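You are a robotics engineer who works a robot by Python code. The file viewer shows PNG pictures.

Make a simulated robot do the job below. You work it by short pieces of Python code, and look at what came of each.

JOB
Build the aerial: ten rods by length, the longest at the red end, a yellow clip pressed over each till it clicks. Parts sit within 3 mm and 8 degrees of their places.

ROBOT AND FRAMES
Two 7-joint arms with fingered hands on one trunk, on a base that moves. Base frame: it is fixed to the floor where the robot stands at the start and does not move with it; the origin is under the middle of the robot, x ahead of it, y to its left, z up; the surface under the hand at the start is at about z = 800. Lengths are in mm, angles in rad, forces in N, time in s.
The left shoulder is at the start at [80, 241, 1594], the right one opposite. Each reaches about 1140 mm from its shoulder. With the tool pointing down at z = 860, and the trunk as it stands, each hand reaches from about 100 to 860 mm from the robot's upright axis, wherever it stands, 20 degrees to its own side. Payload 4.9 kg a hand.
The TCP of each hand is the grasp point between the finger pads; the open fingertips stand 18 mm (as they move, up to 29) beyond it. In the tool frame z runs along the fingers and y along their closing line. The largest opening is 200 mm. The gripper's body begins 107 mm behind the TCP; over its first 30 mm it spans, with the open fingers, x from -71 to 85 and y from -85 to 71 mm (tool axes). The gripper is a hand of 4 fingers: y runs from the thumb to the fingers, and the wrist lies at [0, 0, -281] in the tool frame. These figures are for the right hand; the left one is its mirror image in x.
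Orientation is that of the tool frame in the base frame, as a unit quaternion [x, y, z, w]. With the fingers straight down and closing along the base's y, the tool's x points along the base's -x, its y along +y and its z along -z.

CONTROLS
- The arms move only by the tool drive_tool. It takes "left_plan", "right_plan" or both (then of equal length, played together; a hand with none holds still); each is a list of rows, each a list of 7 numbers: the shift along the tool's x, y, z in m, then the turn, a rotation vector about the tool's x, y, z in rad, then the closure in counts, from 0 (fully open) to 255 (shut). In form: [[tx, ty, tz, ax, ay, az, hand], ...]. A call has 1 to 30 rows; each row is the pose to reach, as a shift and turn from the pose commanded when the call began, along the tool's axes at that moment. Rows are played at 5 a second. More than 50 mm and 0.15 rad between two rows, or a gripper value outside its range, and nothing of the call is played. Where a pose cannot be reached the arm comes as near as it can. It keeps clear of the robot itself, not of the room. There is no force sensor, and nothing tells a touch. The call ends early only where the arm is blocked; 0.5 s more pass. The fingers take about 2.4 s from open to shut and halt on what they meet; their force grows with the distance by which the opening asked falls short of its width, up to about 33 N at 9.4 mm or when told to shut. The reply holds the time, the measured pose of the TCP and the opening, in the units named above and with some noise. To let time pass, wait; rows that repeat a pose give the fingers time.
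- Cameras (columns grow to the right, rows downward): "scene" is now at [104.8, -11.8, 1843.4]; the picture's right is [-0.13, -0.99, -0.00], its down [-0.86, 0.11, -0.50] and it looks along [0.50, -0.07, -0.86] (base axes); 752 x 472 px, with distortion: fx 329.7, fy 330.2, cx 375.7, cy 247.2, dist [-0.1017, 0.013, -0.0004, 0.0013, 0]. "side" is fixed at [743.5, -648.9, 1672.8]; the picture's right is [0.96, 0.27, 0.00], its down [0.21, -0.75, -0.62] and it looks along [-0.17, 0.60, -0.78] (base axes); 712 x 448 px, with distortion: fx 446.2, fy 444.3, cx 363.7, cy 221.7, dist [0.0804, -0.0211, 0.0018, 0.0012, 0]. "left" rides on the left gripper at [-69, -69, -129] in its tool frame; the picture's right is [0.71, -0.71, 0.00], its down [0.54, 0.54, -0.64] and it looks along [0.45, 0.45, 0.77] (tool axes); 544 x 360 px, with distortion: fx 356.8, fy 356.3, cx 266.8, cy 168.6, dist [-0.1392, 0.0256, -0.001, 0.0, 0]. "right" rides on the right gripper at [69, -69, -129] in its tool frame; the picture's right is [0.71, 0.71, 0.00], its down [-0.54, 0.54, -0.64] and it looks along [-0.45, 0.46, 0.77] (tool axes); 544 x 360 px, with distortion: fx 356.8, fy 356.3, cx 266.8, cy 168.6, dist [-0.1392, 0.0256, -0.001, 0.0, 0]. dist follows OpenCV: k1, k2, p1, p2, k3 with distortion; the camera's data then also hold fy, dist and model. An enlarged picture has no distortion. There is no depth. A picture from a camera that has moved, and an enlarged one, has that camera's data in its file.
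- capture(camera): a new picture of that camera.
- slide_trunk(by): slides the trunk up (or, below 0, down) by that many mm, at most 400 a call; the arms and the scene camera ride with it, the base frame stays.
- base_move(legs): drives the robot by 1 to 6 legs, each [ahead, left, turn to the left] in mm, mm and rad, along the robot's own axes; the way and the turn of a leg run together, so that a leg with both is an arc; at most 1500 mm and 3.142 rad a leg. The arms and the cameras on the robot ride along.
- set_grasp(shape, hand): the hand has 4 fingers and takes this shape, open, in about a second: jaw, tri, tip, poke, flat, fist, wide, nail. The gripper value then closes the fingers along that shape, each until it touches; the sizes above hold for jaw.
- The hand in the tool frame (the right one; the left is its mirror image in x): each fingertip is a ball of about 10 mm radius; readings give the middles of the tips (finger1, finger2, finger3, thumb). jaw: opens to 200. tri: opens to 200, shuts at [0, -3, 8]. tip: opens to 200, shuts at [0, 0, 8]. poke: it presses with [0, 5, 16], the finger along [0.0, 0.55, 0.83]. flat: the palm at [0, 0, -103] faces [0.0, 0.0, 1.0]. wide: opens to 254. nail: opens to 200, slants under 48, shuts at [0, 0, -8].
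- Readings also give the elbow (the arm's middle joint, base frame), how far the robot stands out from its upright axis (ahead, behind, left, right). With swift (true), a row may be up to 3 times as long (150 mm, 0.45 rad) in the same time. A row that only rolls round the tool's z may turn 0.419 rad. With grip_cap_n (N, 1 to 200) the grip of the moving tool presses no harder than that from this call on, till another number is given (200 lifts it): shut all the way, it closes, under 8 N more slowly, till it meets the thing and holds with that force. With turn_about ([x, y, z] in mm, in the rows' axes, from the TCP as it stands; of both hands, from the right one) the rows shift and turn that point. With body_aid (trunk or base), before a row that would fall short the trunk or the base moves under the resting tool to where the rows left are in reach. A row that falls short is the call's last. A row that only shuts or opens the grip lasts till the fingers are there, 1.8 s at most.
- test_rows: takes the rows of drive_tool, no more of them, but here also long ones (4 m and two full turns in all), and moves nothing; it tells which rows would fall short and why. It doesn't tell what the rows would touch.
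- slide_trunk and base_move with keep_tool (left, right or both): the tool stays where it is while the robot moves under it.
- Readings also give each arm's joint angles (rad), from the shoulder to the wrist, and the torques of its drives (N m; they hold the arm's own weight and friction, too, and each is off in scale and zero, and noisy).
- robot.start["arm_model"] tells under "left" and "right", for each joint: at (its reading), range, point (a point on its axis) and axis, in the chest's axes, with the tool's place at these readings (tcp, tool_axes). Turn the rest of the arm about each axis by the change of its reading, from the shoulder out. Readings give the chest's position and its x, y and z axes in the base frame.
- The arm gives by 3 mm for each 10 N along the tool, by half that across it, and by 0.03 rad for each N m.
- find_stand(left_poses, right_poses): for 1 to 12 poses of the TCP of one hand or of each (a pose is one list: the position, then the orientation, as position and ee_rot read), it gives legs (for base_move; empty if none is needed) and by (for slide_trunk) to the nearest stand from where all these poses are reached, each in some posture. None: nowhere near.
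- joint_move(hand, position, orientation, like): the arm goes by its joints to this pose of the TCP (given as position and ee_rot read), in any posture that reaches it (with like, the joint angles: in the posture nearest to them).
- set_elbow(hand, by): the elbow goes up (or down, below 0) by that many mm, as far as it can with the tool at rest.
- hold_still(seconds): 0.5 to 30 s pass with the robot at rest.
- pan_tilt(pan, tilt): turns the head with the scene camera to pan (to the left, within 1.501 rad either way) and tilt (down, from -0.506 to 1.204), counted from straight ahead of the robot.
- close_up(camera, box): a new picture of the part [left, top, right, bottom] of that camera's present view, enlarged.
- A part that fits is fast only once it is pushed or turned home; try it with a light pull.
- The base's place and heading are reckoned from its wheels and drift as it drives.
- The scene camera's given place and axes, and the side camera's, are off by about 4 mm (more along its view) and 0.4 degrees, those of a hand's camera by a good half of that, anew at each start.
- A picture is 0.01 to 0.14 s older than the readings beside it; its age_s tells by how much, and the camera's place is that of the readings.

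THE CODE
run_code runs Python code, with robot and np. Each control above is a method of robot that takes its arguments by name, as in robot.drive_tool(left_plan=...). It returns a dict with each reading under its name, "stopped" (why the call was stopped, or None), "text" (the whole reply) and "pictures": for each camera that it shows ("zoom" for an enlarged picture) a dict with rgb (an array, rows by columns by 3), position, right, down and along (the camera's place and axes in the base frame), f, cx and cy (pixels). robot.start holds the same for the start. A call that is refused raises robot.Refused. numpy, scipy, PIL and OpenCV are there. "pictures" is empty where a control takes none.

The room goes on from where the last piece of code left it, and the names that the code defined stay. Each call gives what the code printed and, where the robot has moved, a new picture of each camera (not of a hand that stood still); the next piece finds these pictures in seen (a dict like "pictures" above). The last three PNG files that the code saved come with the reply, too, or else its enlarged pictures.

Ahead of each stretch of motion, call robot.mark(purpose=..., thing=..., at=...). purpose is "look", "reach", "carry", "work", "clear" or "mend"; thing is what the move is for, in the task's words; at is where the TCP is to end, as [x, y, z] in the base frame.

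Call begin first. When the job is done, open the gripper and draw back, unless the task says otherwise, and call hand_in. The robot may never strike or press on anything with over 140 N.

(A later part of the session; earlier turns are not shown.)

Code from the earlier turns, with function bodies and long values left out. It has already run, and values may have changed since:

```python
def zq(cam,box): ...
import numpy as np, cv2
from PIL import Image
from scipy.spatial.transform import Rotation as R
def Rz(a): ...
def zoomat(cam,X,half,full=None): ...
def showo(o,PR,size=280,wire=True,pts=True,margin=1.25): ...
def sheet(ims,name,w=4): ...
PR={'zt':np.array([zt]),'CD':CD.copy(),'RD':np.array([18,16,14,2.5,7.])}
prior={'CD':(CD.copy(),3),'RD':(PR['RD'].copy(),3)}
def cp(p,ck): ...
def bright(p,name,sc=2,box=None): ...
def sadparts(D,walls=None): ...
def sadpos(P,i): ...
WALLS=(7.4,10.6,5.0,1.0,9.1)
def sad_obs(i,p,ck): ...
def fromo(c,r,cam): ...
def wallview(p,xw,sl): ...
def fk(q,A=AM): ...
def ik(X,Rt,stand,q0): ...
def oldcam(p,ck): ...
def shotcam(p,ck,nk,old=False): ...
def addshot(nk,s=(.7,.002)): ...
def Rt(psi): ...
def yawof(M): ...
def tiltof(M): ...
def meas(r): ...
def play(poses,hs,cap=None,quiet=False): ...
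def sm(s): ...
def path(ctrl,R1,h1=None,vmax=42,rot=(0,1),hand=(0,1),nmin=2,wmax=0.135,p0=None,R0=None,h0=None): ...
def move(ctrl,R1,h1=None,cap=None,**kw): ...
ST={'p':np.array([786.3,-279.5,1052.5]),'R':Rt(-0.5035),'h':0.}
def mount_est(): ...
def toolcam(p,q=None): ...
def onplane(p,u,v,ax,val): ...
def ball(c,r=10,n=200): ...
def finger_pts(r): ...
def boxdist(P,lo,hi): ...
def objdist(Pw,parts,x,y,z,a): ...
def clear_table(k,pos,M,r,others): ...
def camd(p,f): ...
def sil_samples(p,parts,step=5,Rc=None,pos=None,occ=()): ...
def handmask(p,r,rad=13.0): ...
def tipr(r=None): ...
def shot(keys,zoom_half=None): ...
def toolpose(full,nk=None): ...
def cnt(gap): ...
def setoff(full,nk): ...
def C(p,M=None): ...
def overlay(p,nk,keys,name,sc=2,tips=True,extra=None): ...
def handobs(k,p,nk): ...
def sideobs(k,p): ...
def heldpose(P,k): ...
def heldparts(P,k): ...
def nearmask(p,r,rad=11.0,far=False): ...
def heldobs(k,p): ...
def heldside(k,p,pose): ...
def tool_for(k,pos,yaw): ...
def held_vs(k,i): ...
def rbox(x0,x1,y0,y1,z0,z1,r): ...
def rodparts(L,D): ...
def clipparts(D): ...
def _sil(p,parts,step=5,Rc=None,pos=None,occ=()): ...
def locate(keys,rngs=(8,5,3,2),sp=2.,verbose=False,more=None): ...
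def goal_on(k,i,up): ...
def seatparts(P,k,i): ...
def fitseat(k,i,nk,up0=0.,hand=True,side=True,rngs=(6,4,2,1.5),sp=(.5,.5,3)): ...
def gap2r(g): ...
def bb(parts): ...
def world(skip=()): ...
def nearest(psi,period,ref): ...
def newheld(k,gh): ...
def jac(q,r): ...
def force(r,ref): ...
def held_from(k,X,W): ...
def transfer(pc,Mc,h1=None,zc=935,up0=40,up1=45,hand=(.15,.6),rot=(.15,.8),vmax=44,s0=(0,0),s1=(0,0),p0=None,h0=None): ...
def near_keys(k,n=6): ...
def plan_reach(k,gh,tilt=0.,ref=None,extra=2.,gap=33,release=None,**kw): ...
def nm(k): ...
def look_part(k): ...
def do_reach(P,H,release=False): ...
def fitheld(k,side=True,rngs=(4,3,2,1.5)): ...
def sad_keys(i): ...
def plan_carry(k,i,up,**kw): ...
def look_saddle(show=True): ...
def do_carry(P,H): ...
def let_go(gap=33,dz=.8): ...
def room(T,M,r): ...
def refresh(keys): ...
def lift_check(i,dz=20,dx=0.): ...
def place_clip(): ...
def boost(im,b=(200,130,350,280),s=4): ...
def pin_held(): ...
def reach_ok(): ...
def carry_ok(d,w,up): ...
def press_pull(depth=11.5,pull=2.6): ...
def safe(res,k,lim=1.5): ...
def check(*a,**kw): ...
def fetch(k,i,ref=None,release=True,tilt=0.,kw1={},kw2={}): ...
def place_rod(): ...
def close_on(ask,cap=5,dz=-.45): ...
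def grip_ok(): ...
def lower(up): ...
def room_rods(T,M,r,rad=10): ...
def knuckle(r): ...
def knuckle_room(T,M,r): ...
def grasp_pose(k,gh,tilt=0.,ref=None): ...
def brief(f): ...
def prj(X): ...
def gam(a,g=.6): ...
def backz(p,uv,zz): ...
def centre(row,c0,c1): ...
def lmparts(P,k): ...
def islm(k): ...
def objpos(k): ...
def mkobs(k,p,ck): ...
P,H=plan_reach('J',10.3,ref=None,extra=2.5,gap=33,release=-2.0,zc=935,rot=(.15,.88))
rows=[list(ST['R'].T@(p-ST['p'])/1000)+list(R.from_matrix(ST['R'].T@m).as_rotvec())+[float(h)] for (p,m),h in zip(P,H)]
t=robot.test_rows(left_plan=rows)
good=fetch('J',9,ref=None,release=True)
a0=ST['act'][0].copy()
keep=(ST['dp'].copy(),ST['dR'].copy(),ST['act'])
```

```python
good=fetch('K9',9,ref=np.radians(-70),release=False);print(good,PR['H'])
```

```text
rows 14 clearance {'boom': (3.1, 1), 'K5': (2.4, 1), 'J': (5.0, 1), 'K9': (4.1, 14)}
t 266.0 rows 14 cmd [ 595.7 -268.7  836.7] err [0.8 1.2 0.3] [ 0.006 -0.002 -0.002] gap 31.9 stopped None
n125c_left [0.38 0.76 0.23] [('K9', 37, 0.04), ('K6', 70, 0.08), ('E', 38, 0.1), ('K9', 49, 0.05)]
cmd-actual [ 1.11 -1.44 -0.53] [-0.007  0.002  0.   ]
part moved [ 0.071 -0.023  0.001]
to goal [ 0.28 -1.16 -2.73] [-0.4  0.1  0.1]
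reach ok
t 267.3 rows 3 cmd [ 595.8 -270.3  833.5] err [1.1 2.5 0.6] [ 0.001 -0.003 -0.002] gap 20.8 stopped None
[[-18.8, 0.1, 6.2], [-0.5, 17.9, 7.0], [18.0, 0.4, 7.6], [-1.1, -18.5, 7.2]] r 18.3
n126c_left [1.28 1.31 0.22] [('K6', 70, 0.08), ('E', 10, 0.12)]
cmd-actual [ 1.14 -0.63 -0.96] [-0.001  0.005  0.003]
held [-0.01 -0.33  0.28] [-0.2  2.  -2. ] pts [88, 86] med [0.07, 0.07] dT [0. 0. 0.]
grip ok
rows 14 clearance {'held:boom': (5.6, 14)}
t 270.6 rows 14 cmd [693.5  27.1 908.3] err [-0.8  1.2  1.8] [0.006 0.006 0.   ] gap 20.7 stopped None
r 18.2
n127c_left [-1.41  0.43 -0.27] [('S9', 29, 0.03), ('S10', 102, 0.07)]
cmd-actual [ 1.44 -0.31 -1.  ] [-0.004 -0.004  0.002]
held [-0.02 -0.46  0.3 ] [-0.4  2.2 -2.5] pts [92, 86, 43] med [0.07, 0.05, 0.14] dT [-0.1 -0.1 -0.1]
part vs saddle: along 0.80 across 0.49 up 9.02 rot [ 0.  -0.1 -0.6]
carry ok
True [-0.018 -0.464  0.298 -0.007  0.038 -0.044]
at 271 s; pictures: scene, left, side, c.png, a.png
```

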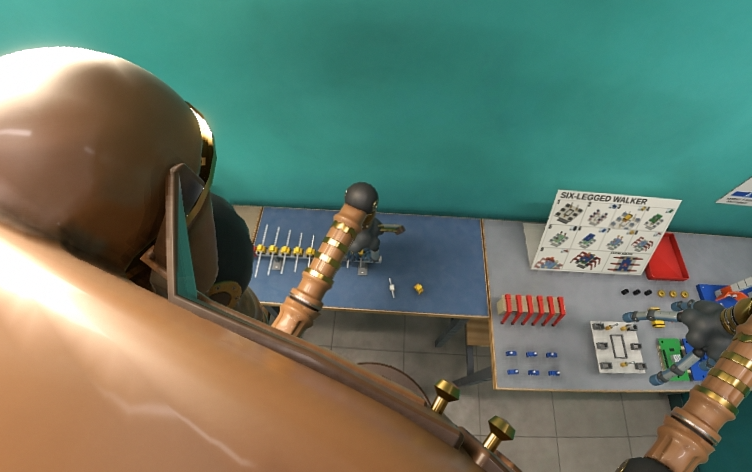

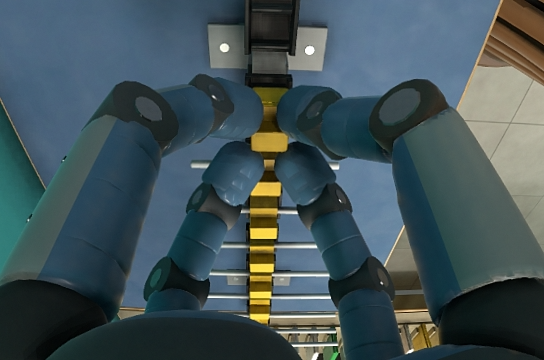

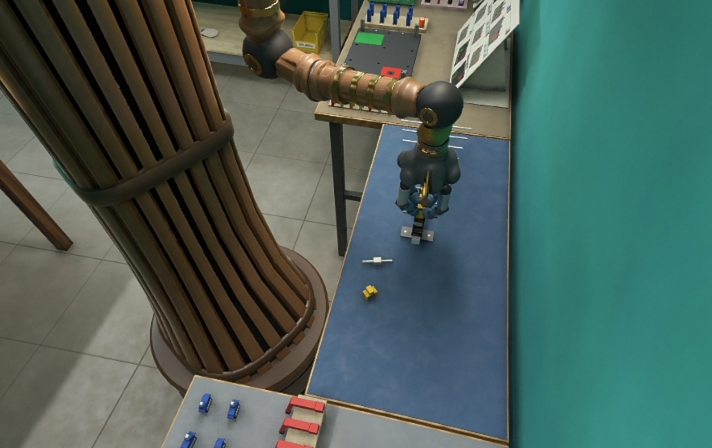

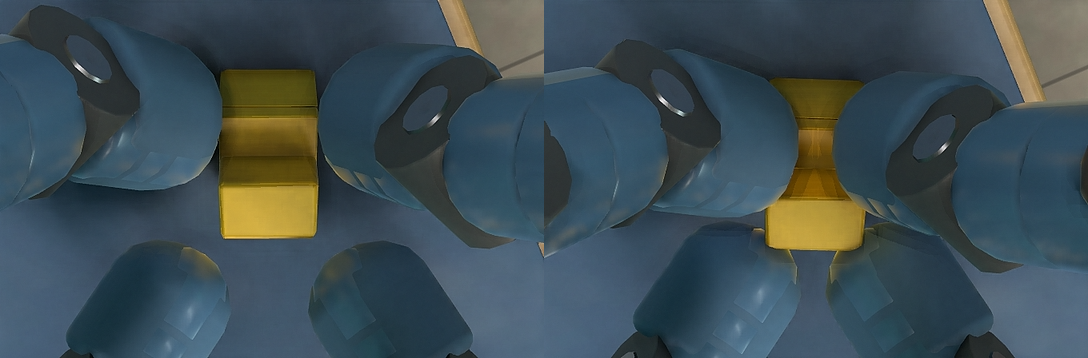

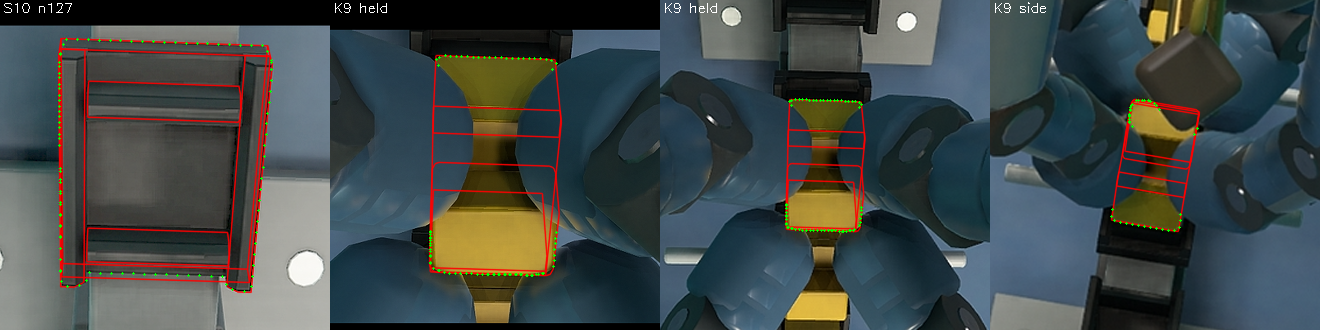

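```python
def lmtest(i):
    a0=ST['act'][0].copy();keep=(ST['dp'].copy(),ST['dR'].copy(),ST['act'],ST['nk'],ST['full'],ST['O'])
    O=locate(['S%d'%i,'R%d'%(i-1),'KP%d'%(i-1),'KP%d'%(i-2)]);print('landmarks vs saddles',ST['act'][0]-a0)
    ST['dp'],ST['dR'],ST['act'],ST['nk'],ST['full'],ST['O']=keep
lmtest(9)
ok=place_clip();print(ok)
lmtest(9)
```

```text
n128c_left [-1.3   0.26  0.19] [('S9', 29, 0.04), ('R8', 19, 0.2), ('KP8', 12, 0.06), ('KP7', 62, 0.07)]
cmd-actual [ 1.58 -0.48 -0.56] [-0.004 -0.004  0.002]
landmarks vs saddles [-0.137  0.172 -0.444]
t 271.6 rows 3 cmd [693.6  26.6 899.9] err [-1.6  1.   1. ] [ 0.007  0.006 -0.002] gap 20.7 stopped None
n129c_left [-0.7  -0.46 -0.93] [('S9', 19, 0.01), ('S10', 95, 0.04)]
cmd-actual [ 0.95  0.29 -1.08] [-0.007 -0.004  0.002]
held [ 0.02 -0.53  0.32] [-0.4  2.2 -2.8] pts [93, 86, 39] med [0.06, 0.05, 0.11] dT [-0.2  0.1  0.1]
part vs saddle: along -0.24 across -0.07 up 0.71 rot [ 0.  -0.2 -0.2]
t 272.5 rows 4 cmd [693.5  26.7 887.8] err [ 0.5  1.1 11.8] [-0.    -0.008 -0.002] gap 21.1 stopped None
n130c_left [-0.48 -0.65 -0.35] [('S9', 23, 0.02), ('S10', 97, 0.06)]
cmd-actual [  1.02  -0.09 -11.21] [0.001 0.01  0.001]
seat K9 9 [-0.02 -0.01 -0.49] [0.1 0.1 0.3] sd [0.29 0.33 0.7 ]
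t 273.5 rows 3 cmd [693.5  26.7 901.9] err [-1.4  1.4 -0.8] [-0.    -0.002 -0.001] gap 20.2 stopped None
n131c_left [-0.34  0.25  0.26] [('S9', 22, 0.02), ('S10', 97, 0.06)]
cmd-actual [ 1.07 -0.1   1.01] [0.001 0.001 0.002]
seat K9 9 [-0.03  0.   -0.47] [0.  0.4 0.3] sd [0.28 0.31 0.66]
PRESS F [  0.9  -2.3 -25.6] seat -0.49 tool 31.6 | PULL F [-0.5 -0.   5.9] seat -0.47 tool 33.5 lag 2.01
CLICKED
True
n132c_left [-0.36  0.05  0.82] [('S9', 22, 0.07), ('R8', 9, 0.09), ('KP8', 20, 0.03), ('KP7', 64, 0.06)]
cmd-actual [ 1.08 -0.33  1.56] [0.001 0.001 0.002]
landmarks vs saddles [-0.008  0.222 -0.551]
at 273 s; pictures: scene, left, side, a.png, b.png
```

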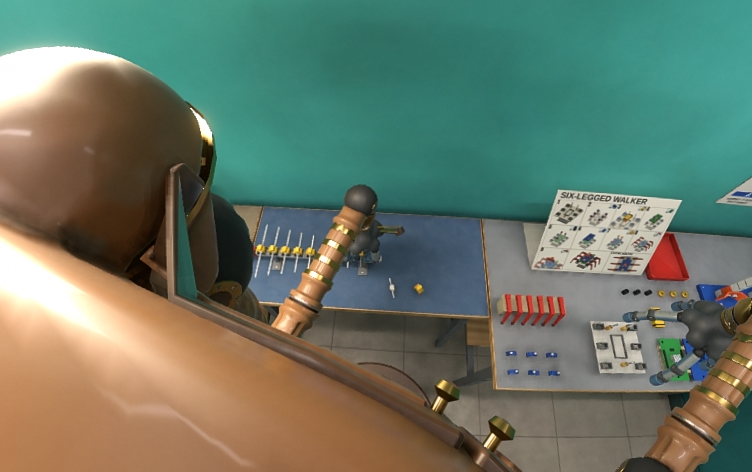

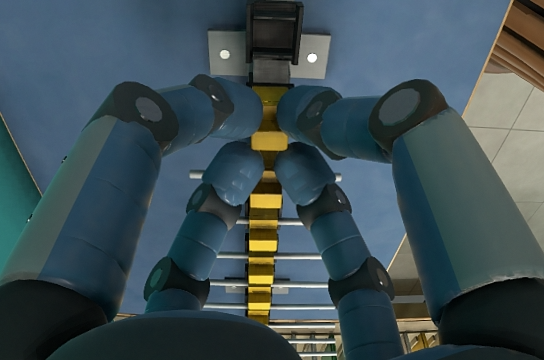

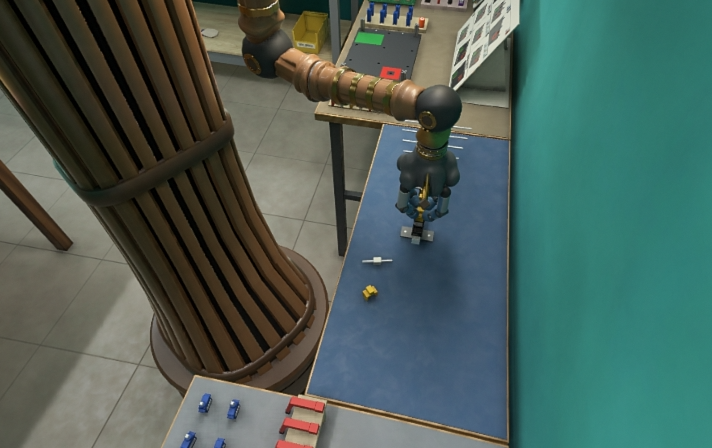

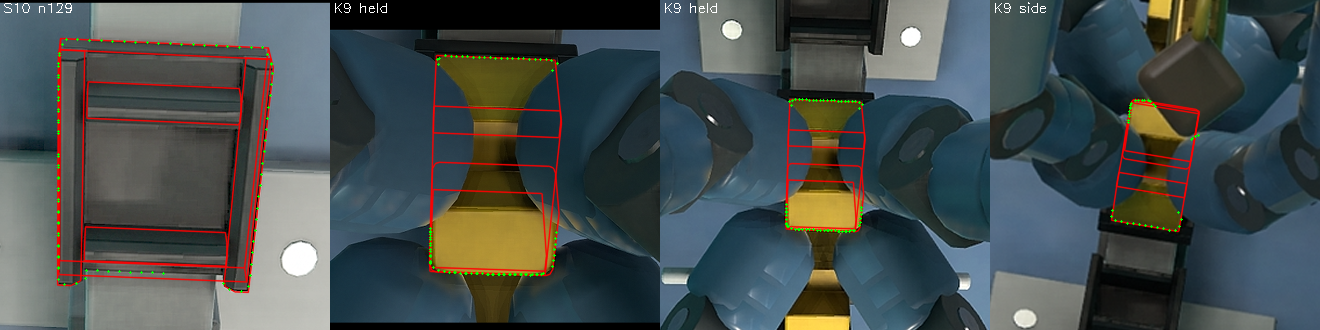

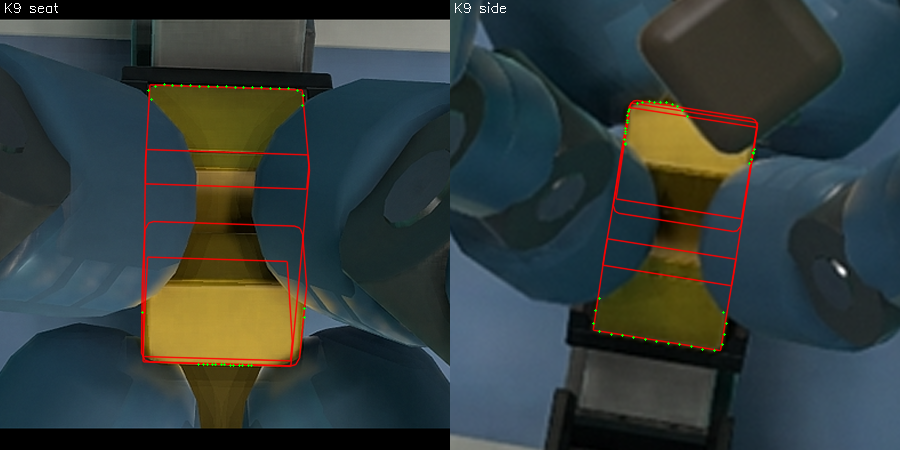

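```python
_locate=locate
def locate(keys,*a,**kw):
    if list(keys)!=['S10']: return _locate(keys,*a,**kw)
    O=_locate(['S10','R9','KP9','KP8'],*a,**kw)
    PR[ST['nk']][:3]-=[.06,-.2,.55];setoff(ST['full'],ST['nk']);return O
good=fetch('E',10,ref=np.radians(-40),release=True);print(good,PR['H'])
if ST.get('i')==10: sheet([showo(o,PR,330,margin=1.2) for o in ST['O']],'b.png',4)
```

```text
rows 11 clearance {'J': (4.4, 1), 'K9': (-4.6, 1), 'K5': (5.2, 1), 'E': (4.3, 11)}
t 276.6 rows 9 cmd [620.2 -83.1 822.3] err [0.8 0.7 1.3] [ 0.003 -0.003  0.002] gap 32.7 stopped None
n133c_left [-0.71 -0.59  0.71] [('E', 46, 0.04), ('E', 61, 0.06)]
cmd-actual [ 0.97 -0.21 -1.35] [-0.004  0.004 -0.   ]
part moved [-0.01  -0.019  0.002]
to goal [ 0.06  0.07 -4.05] [-0.2  0.2  0.1]
reach ok
t 277.9 rows 3 cmd [620.4 -83.5 817.8] err [0.6 0.9 1.8] [ 0.003 -0.002  0.   ] gap 20.3 stopped None
[[-17.9, -0.8, 7.4], [-0.5, 17.1, 8.0], [19.8, 1.0, 7.1], [0.2, -17.6, 8.5]] r 18.1
n134c_left [0. 0. 0.] []
cmd-actual [ 1.43  1.16 -1.67] [-0.001  0.003  0.001]
held [0.02 1.04 0.5 ] [ 0.3  0.3 -1.6] pts [44, 41] med [0.14, 0.11] dT [0. 0. 0.]
grip ok
rows 8 clearance {'K9': (4.9, 8), 'boom': (4.3, 8), 'held:boom': (4.6, 8)}
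t 280.0 rows 8 cmd [696.3 -15.5 892.2] err [0.1 0.9 0.7] [ 0.006 -0.003  0.003] gap 19.5 stopped None
r 18.1
n135c_left [-0.3   0.82  0.68] [('S10', 9, 0.07), ('R9', 1, 0.4), ('KP9', 28, 0.07), ('KP8', 55, 0.05)]
cmd-actual [ 1.26  0.19 -0.95] [-0.004  0.003 -0.   ]
cmd-actual [ 1.19  0.39 -1.5 ] [-0.004  0.003 -0.   ]
held [0.02 0.75 0.43] [ 0.1  0.3 -2. ] pts [43, 39, 24] med [0.11, 0.07, 0.3] dT [-0.1  0.   0. ]
part vs saddle: along -0.21 across 0.33 up 8.44 rot [ 0.1 -0.2 -0.3]
carry ok
True [ 0.019  0.748  0.435  0.002  0.006 -0.035]
at 280 s; pictures: scene, left, side, c.png, a.png, b.png
```

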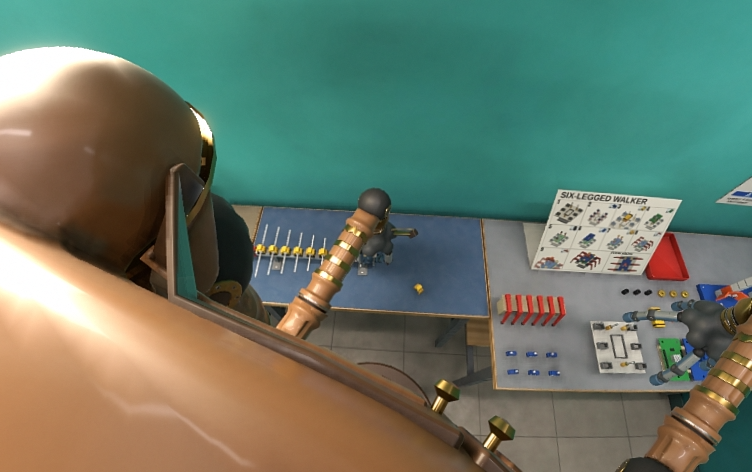

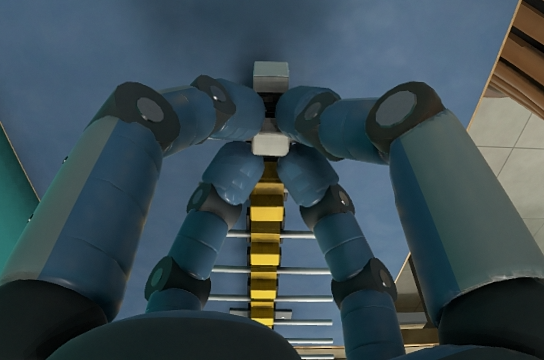

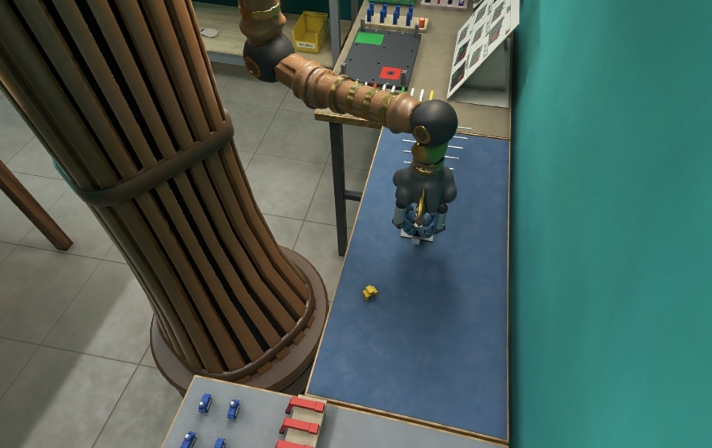

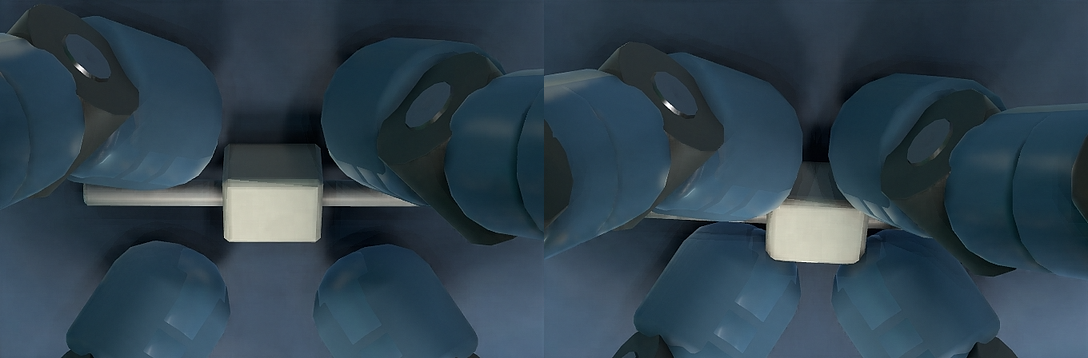

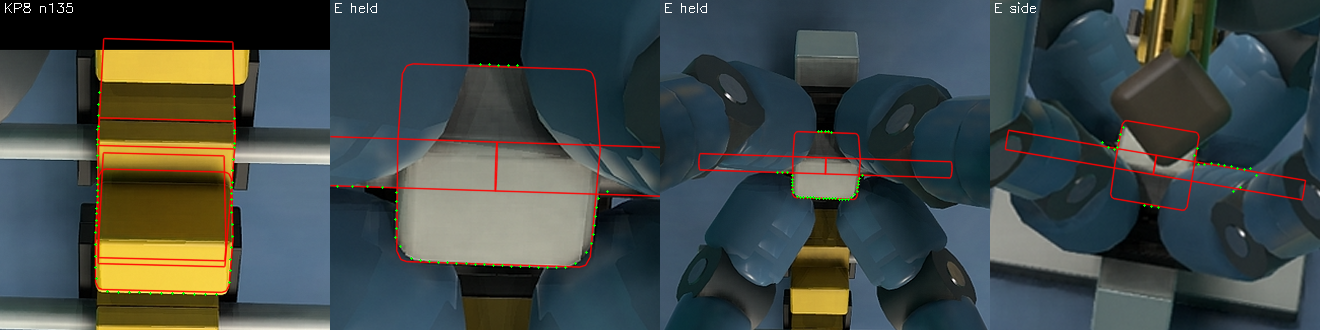

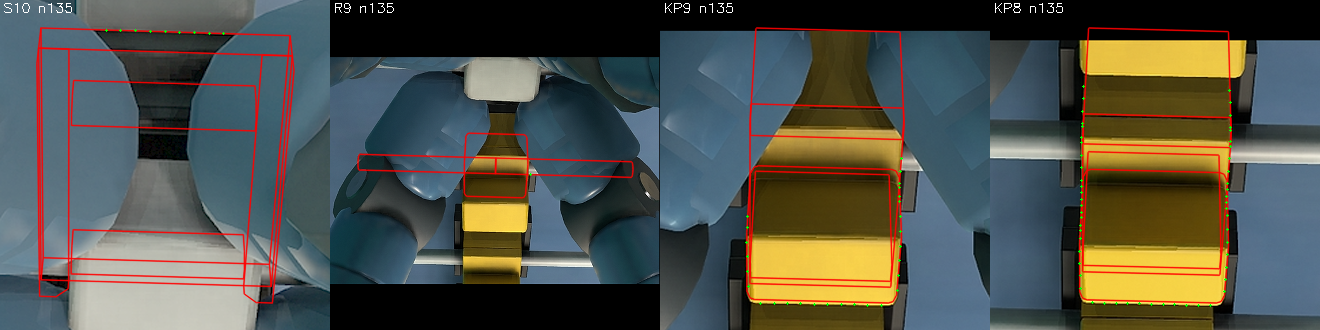

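```python
for _ in range(2):
    prior['H']=(PR['H'].copy(),[.2,.5,.3,.02,.02,.12]);oh=fitheld('E',rngs=(4,2,1.5))
pin_held()
ok=place_rod()
```

```text
held [0.01 0.7  0.44] [ 0.1  0.4 -2. ] pts [43, 39, 24] med [0.11, 0.06, 0.31] dT [-0.1  0.   0. ]
held [0.   0.69 0.46] [-0.   0.4 -1.9] pts [43, 39, 24] med [0.11, 0.07, 0.31] dT [-0.1  0.   0. ]
t 280.7 rows 3 cmd [696.4 -15.2 886. ] err [0.3 2.  3.4] [0.004 0.005 0.006] gap 19.5 stopped None
n136c_left [-0.09 -0.32  0.31] [('S10', 6, 0.03), ('R9', 0, -1), ('KP9', 38, 0.07), ('KP8', 64, 0.05)]
cmd-actual [ 0.53 -0.01 -2.52] [-0.003 -0.    -0.005]
cmd-actual [ 0.45  0.18 -3.07] [-0.003 -0.    -0.005]
held [-0.    0.71  0.47] [ 0.   0.4 -2. ] pts [41, 39, 22] med [0.07, 0.05, 0.28] dT [-0.1  0.1  0.1]
part vs saddle: along 0.18 across -0.37 up 3.78 rot [-0.   0.2  0.2]
t 282.0 rows 2 cmd [696.4 -15.2 886.8] err [-1.3  1.6  0.9] [0.005 0.007 0.006] gap 32.7 stopped None
n137c_left [-0.02 -0.74  1.03] [('S10', 23, 0.05), ('R9', 5, 0.43), ('KP9', 52, 0.07), ('KP8', 64, 0.06)]
cmd-actual [ 0.82 -0.06 -0.3 ] [-0.004 -0.001 -0.006]
cmd-actual [ 0.74  0.14 -0.85] [-0.004 -0.001 -0.006]
seat E 10 [-0.11  0.18 -0.4 ] [ 0.8 -0.4 -0.2] sd [0.46 0.27 0.74]
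SEATED
at 282 s; pictures: scene, left, side, a.png, b.png
```

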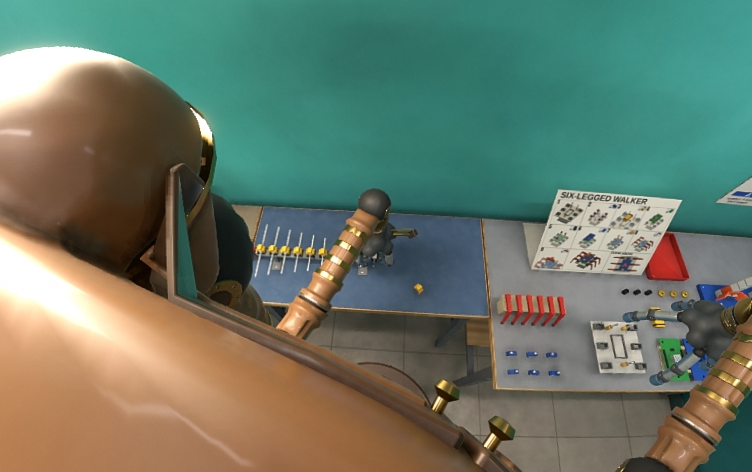

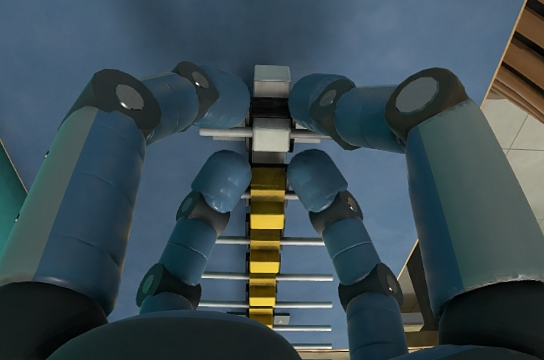

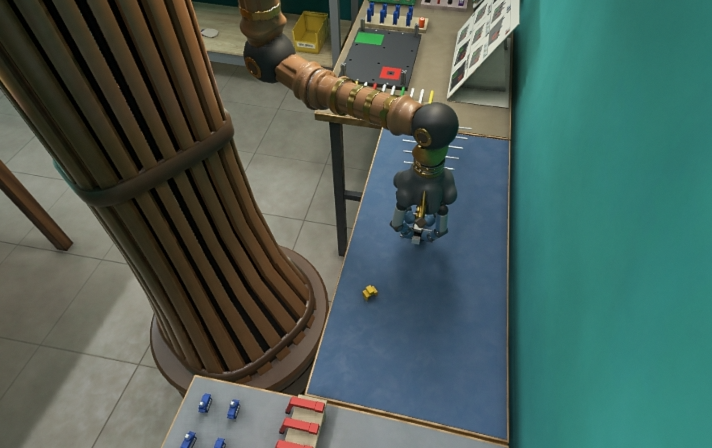

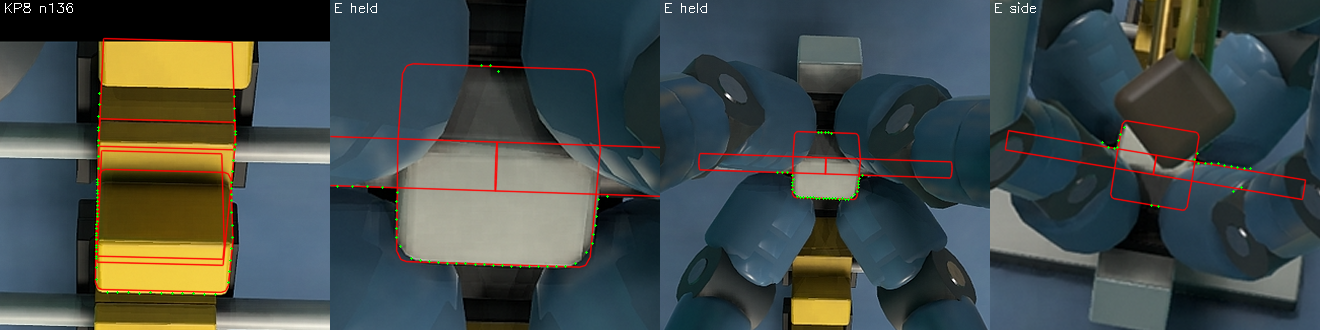

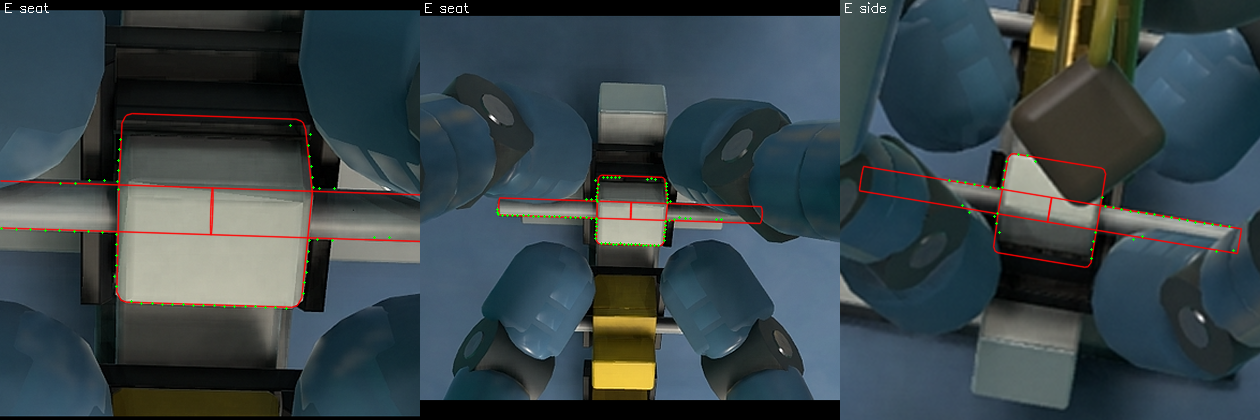

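```python
good=fetch('K6',10,ref=np.radians(-80),release=False);print(good,PR['H'])
sheet([showo(o,PR,330,margin=1.2) for o in ST['O']],'b.png',4)
```

```text
rows 11 clearance {'boom': (2.4, 1), 'K9': (3.4, 1), 'E': (4.1, 1), 'K6': (4.2, 11)}
t 284.6 rows 11 cmd [ 626.1 -171.3  836.7] err [-0.   0.4  1.6] [0.009 0.003 0.005] gap 32.3 stopped None
n138c_left [0.76 0.8  0.47] [('K6', 41, 0.03), ('K6', 52, 0.04)]
cmd-actual [ 1.24 -0.24 -1.55] [-0.004 -0.002 -0.002]
part moved [-0.01  -0.003  0.002]
to goal [ 0.33  0.06 -3.75] [-0.2 -0.1 -0. ]
reach ok
t 285.7 rows 3 cmd [ 626.1 -171.6  832.5] err [0.4 1.1 3.1] [0.005 0.003 0.004] gap 19.8 stopped None
[[-18.2, 0.1, 7.2], [-0.7, 18.1, 8.1], [17.9, -1.1, 7.6], [0.0, -17.8, 7.9]] r 18.0
n139c_left [0. 0. 0.] []
cmd-actual [ 0.7   0.9  -0.82] [-0.001 -0.002 -0.001]
held [-0.26 -0.37  1.22] [-0.   1.3  0.3] pts [80, 85] med [0.11, 0.1] dT [0. 0. 0.]
grip ok
rows 11 clearance {'held:boom': (5.6, 11)}
t 288.3 rows 11 cmd [695.9 -14.4 907.4] err [-0.8  1.9 -0.1] [ 0.006 -0.     0.009] gap 20.2 stopped None
r 18.0
n140c_left [-0.53 -0.61 -0.16] [('S10', 27, 0.01), ('R9', 5, 0.08), ('KP9', 11, 0.01), ('KP8', 55, 0.04)]
cmd-actual [ 0.97 -0.59 -0.08] [-0.004  0.002 -0.006]
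cmd-actual [ 0.89 -0.38 -0.62] [-0.004  0.002 -0.006]
held [-0.22 -0.45  1.18] [-0.4  1.5 -0.4] pts [78, 87, 28] med [0.08, 0.08, 0.1] dT [-0.  -0.1 -0.1]
part vs saddle: along 0.84 across -0.25 up 8.58 rot [-0.5  0.  -0.4]
carry ok
True [-0.222 -0.454  1.177 -0.007  0.026 -0.007]
at 288 s; pictures: scene, left, side, c.png, a.png, b.png
```

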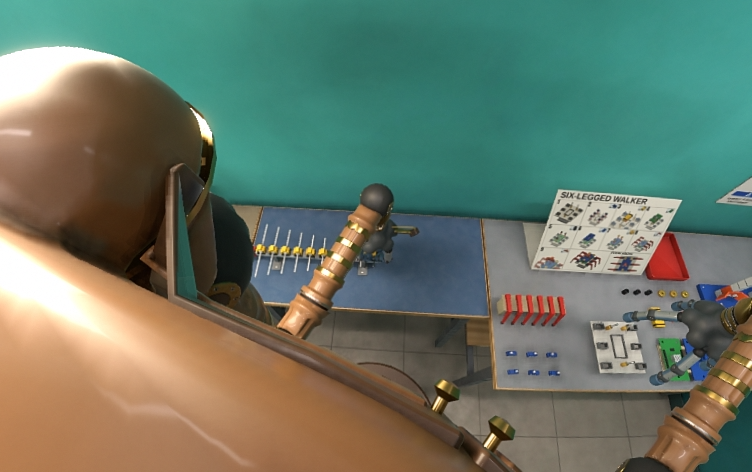

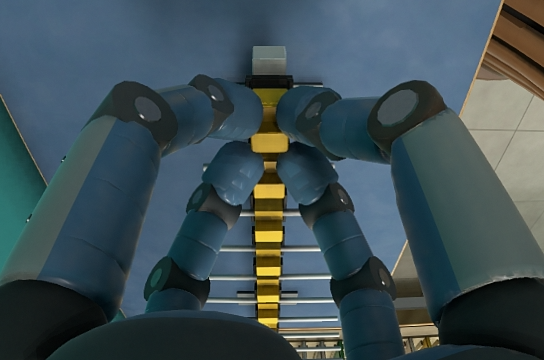

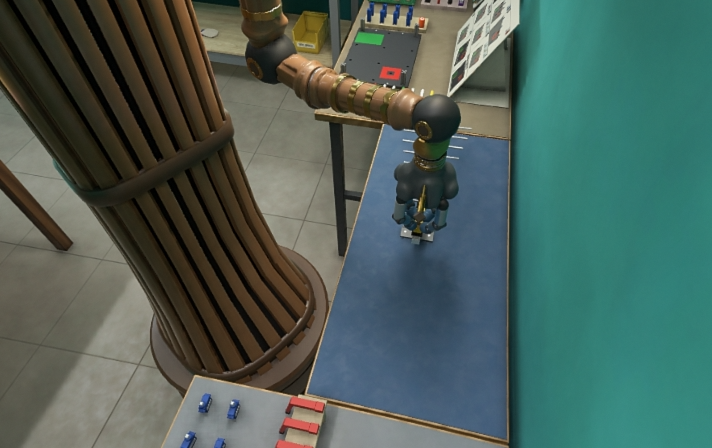

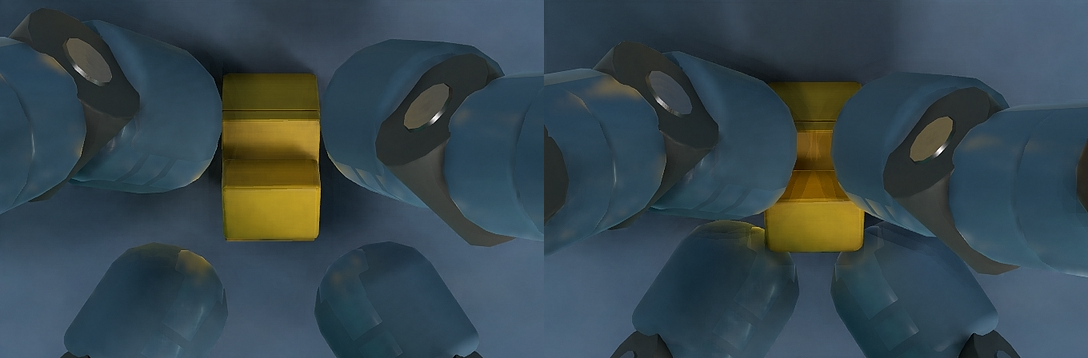

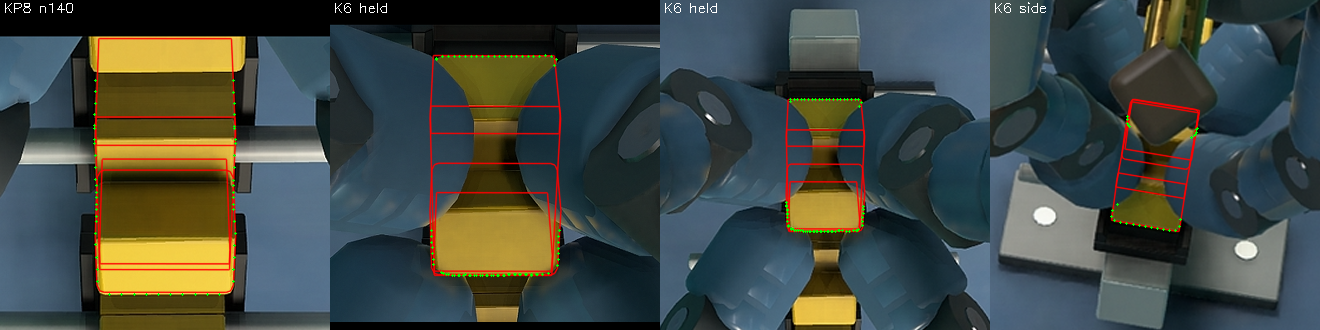

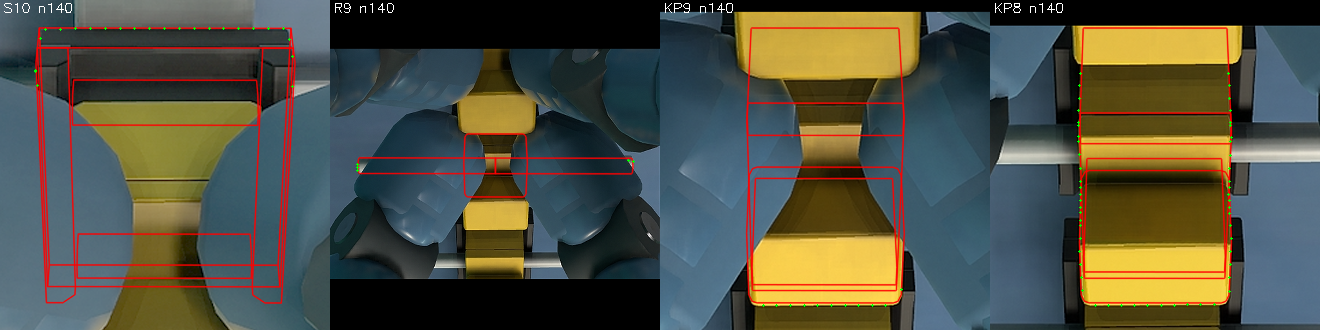

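```python
ok=place_clip();print(ok)
```

```text
t 289.3 rows 3 cmd [695.8 -15.  899.4] err [0.4 0.8 1.1] [ 0.003 -0.001  0.   ] gap 20.2 stopped None
n141c_left [-0.8   0.55  0.55] [('S10', 19, 0.05), ('R9', 0, -1), ('KP9', 17, 0.07), ('KP8', 54, 0.03)]
cmd-actual [ 0.62  0.03 -1.37] [-0.002  0.002  0.001]
cmd-actual [ 0.54  0.24 -1.92] [-0.002  0.002  0.001]
held [-0.18 -0.49  1.13] [-0.7  1.6 -0.7] pts [78, 88, 26] med [0.07, 0.06, 0.15] dT [-0.2 -0.2 -0.1]
part vs saddle: along -0.47 across -0.36 up 1.85 rot [-0.3  0.2 -0.7]
NOT PRESSED
False
at 289 s; pictures: scene, left, side, a.png
```

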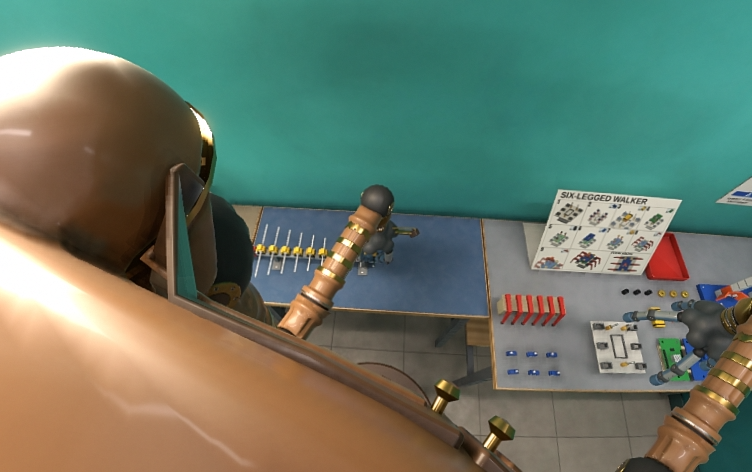

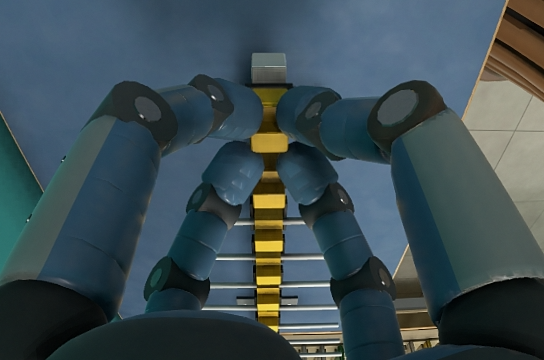

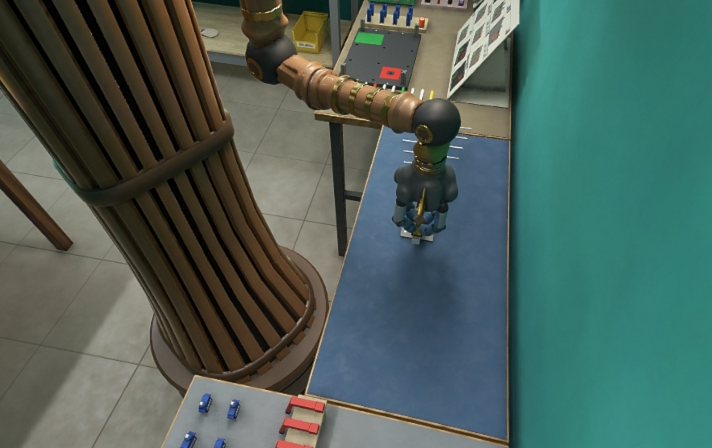

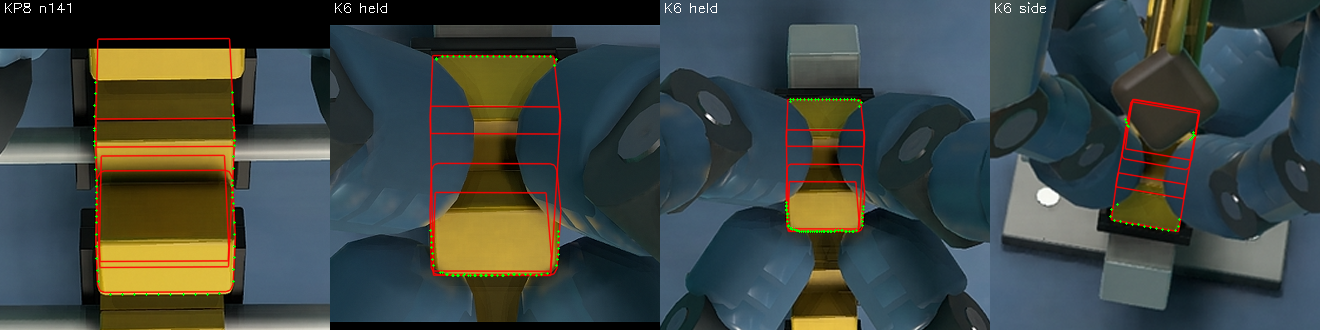

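```python
print(force(ST['r'],[ST['ref']]).round(1),ST['dp'],ST['dpfree'])
z1=zq('left',[235,62,305,108]);Image.fromarray(gam(z1['rgb'],.5)).resize((1088,720)).save('a.png')
z2=zoomat('side',sadpos(PR,10)[0]+[0,-10,6],14);Image.fromarray(gam(z2['rgb'],.55)).save('b.png')
print(PR['SD'],WALLS,PR['CD'])
```

```text
[-0.9  0.5 -1.6] [ 0.538  0.242 -1.915] [ 0.895 -0.38  -0.624]
[28.18  25.139  4.18   3.029  1.759] (7.4, 10.6, 5.0, 1.0, 9.1) [27.653 17.84  17.332  3.179  3.117 11.882 17.783 10.13   0.098  0.953]
at 289 s; pictures: a.png, b.png
```

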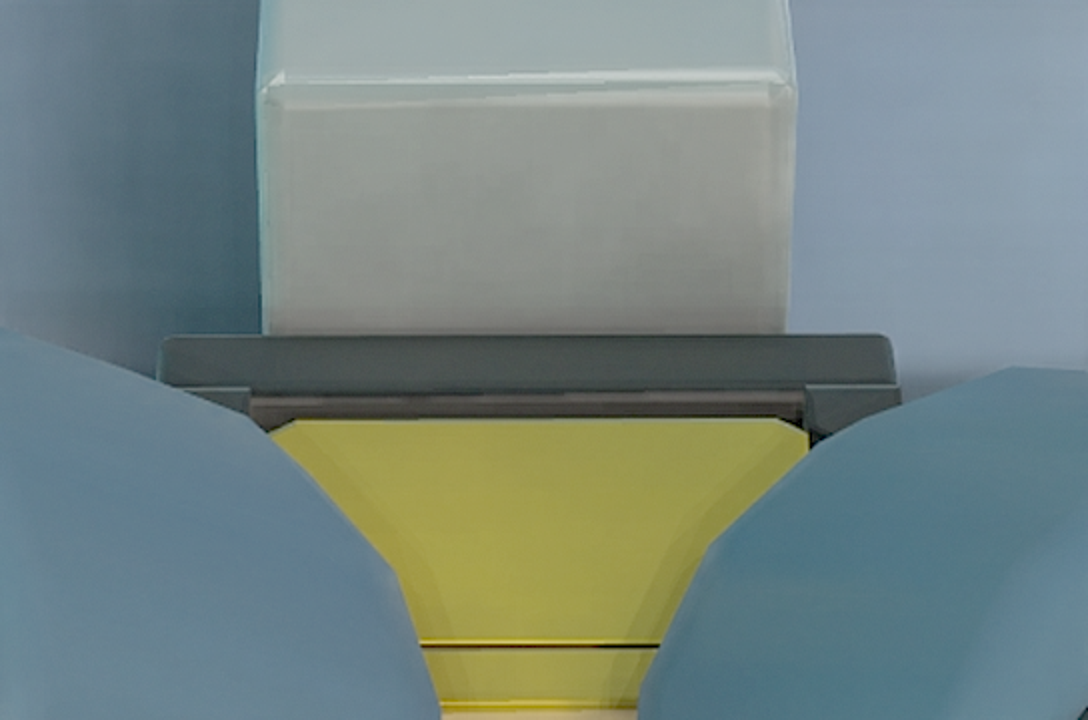

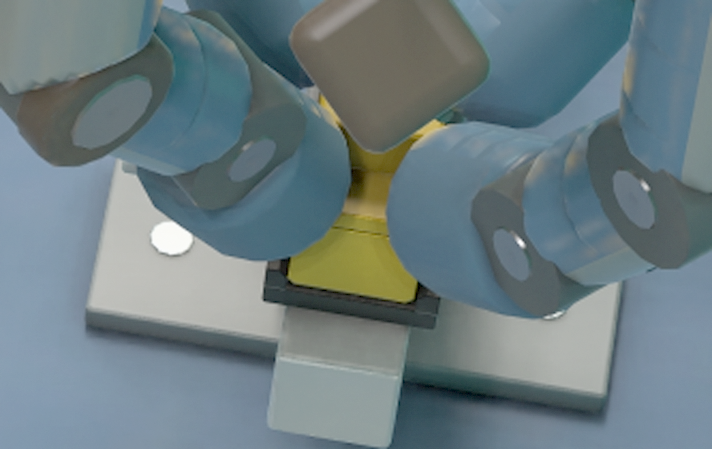

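```python
d=np.array([-.47,-.36,1.85])
G=goal_on(ST['held'],ST['i'],0.);ST['home']=np.r_[ST['p'][:2]-Rz(sadpos(PR,1)[1])[:2,:2]@d[:2]*.5,G[0][2]+ST['dpfree'][2]-.3]
ok=press_pull(pull=2.9);print(ok)
```

```text
t 290.3 rows 4 cmd [695.6 -14.8 887.1] err [ 0.7  0.1 12.9] [ 0.    -0.008  0.002] gap 20.5 stopped None
n142c_left [-0.87 -1.38 -0.02] [('S10', 23, 0.02), ('R9', 0, -1), ('KP9', 19, 0.06), ('KP8', 53, 0.04)]
cmd-actual [  0.15   0.54 -11.29] [-0.001  0.009  0.002]
cmd-actual [  0.08   0.75 -11.83] [-0.001  0.009  0.002]
seat K6 10 [-0.01  0.02 -0.58] [-0.1  0.3 -0.3] sd [0.29 0.38 0.75]
t 291.4 rows 3 cmd [695.6 -14.8 901.5] err [-0.5  1.7 -0.5] [ 0.003 -0.001 -0.002] gap 19.9 stopped None
n143c_left [-1.   -0.17 -0.09] [('S10', 22, 0.03), ('R9', 0, -1), ('KP9', 18, 0.06), ('KP8', 53, 0.04)]
cmd-actual [ 0.68 -0.    1.25] [-0.001  0.002 -0.001]
cmd-actual [0.6  0.21 0.7 ] [-0.001  0.002 -0.001]
seat K6 10 [-0.02  0.06 -0.5 ] [-0.3  0.5  0.4] sd [0.29 0.35 0.74]
PRESS F [  1.3  -1.6 -31.1] seat -0.58 tool 31.5 | PULL F [-1.2  1.7  5.4] seat -0.50 tool 33.4 lag 1.33
CLICKED
True
at 291 s; pictures: scene, side, b.png
```

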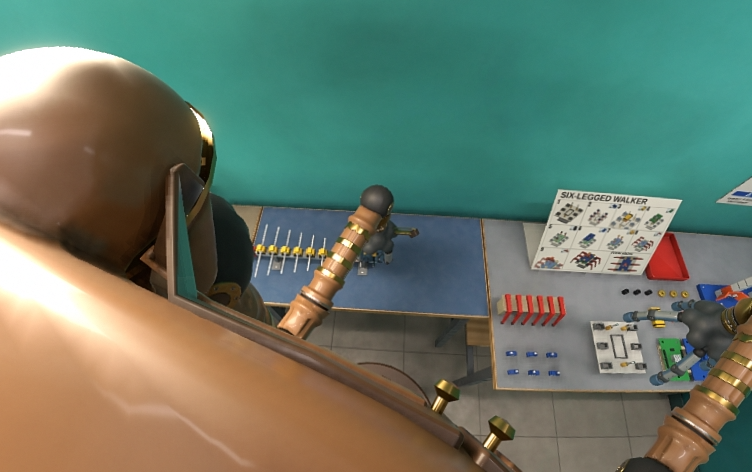

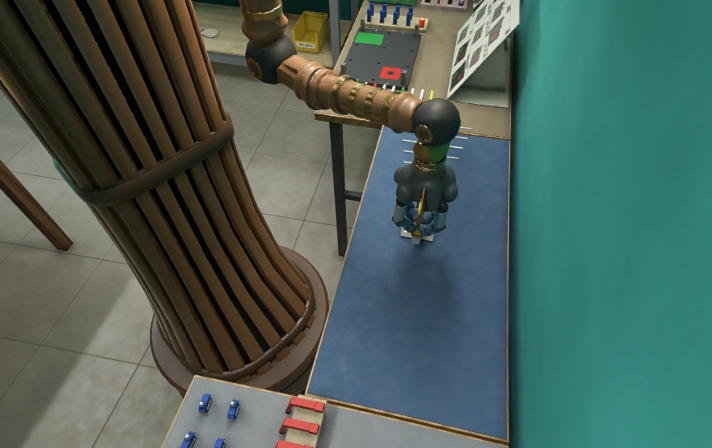

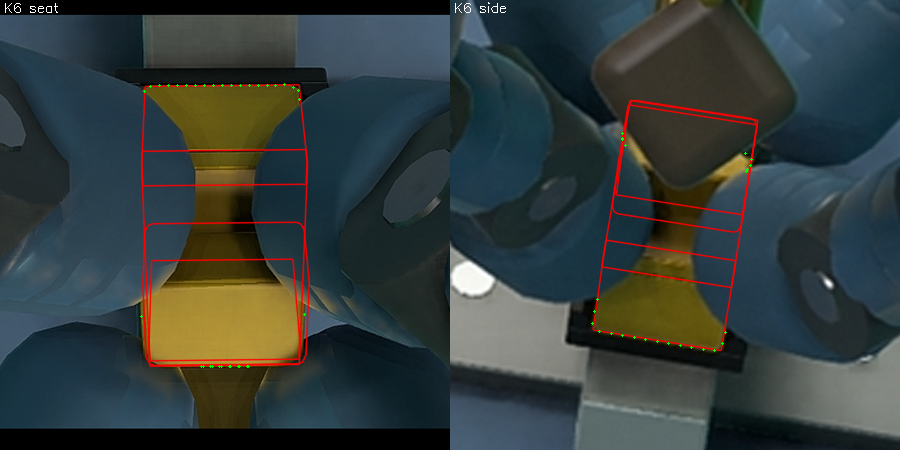

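```python
p0=ST['p']+[0,0,-2.0];goal=np.array([565.,-170.,1010.])
P,H=path([p0+[0,0,45],p0+[-15,-20,95],goal],ST['R'],h1=0,hand=(.3,1),vmax=30,p0=p0,h0=cnt(32))
P=[(p0,ST['R'])]*2+P;H=[cnt(32)]*2+H
check(P,H,dp=np.array([.6,.6,-.6]))
for (p,m),h in zip(P,H): print(p.round(0),round(h))
rows=[list(ST['R'].T@(p-ST['p'])/1000)+list(R.from_matrix(ST['R'].T@m).as_rotvec())+[float(h)] for (p,m),h in zip(P,H)]
t=robot.test_rows(left_plan=rows);print(t['text'][:200])
if 'every row is in reach' in t['text']:
    robot.mark(purpose='clear',thing='yellow clip',at=list(map(float,goal)))
    r=play(P,H)
    z=zoomat('side',[684,175,875],72);Image.fromarray(z['rgb']).resize((1424,896)).save('a.png')
```

```text
rows 14 clearance {'E': (3.9, 1), 'K6': (-4.5, 1), 'K9': (5.4, 1)}
[696. -15. 899.] 214
[696. -15. 899.] 214
[695. -15. 909.] 214
[694. -17. 924.] 214
[688. -24. 943.] 214
[678. -37. 961.] 204
[663. -55. 976.] 178
[646. -75. 987.] 153
[628. -96. 995.] 127
[ 610. -117. 1001.] 102
[ 594. -136. 1005.] 76
[ 581. -151. 1008.] 51
[ 571. -163. 1009.] 25
[ 565. -170. 1010.] 0
every row is in reach
left fingertips at the last pose, as now bent (base frame): [[579.0, -182.0, 1002.0], [577.0, -156.0, 1004.0], [551.0, -157.0, 1004.0], [553.0, -183.0, 1003.0]]
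t 296.8 rows 14 cmd [ 565. -170. 1010.] err [-0.2  0.3  1. ] [0.005 0.001 0.002] gap 168.0 stopped None
at 297 s; pictures: scene, left, side, a.png
```

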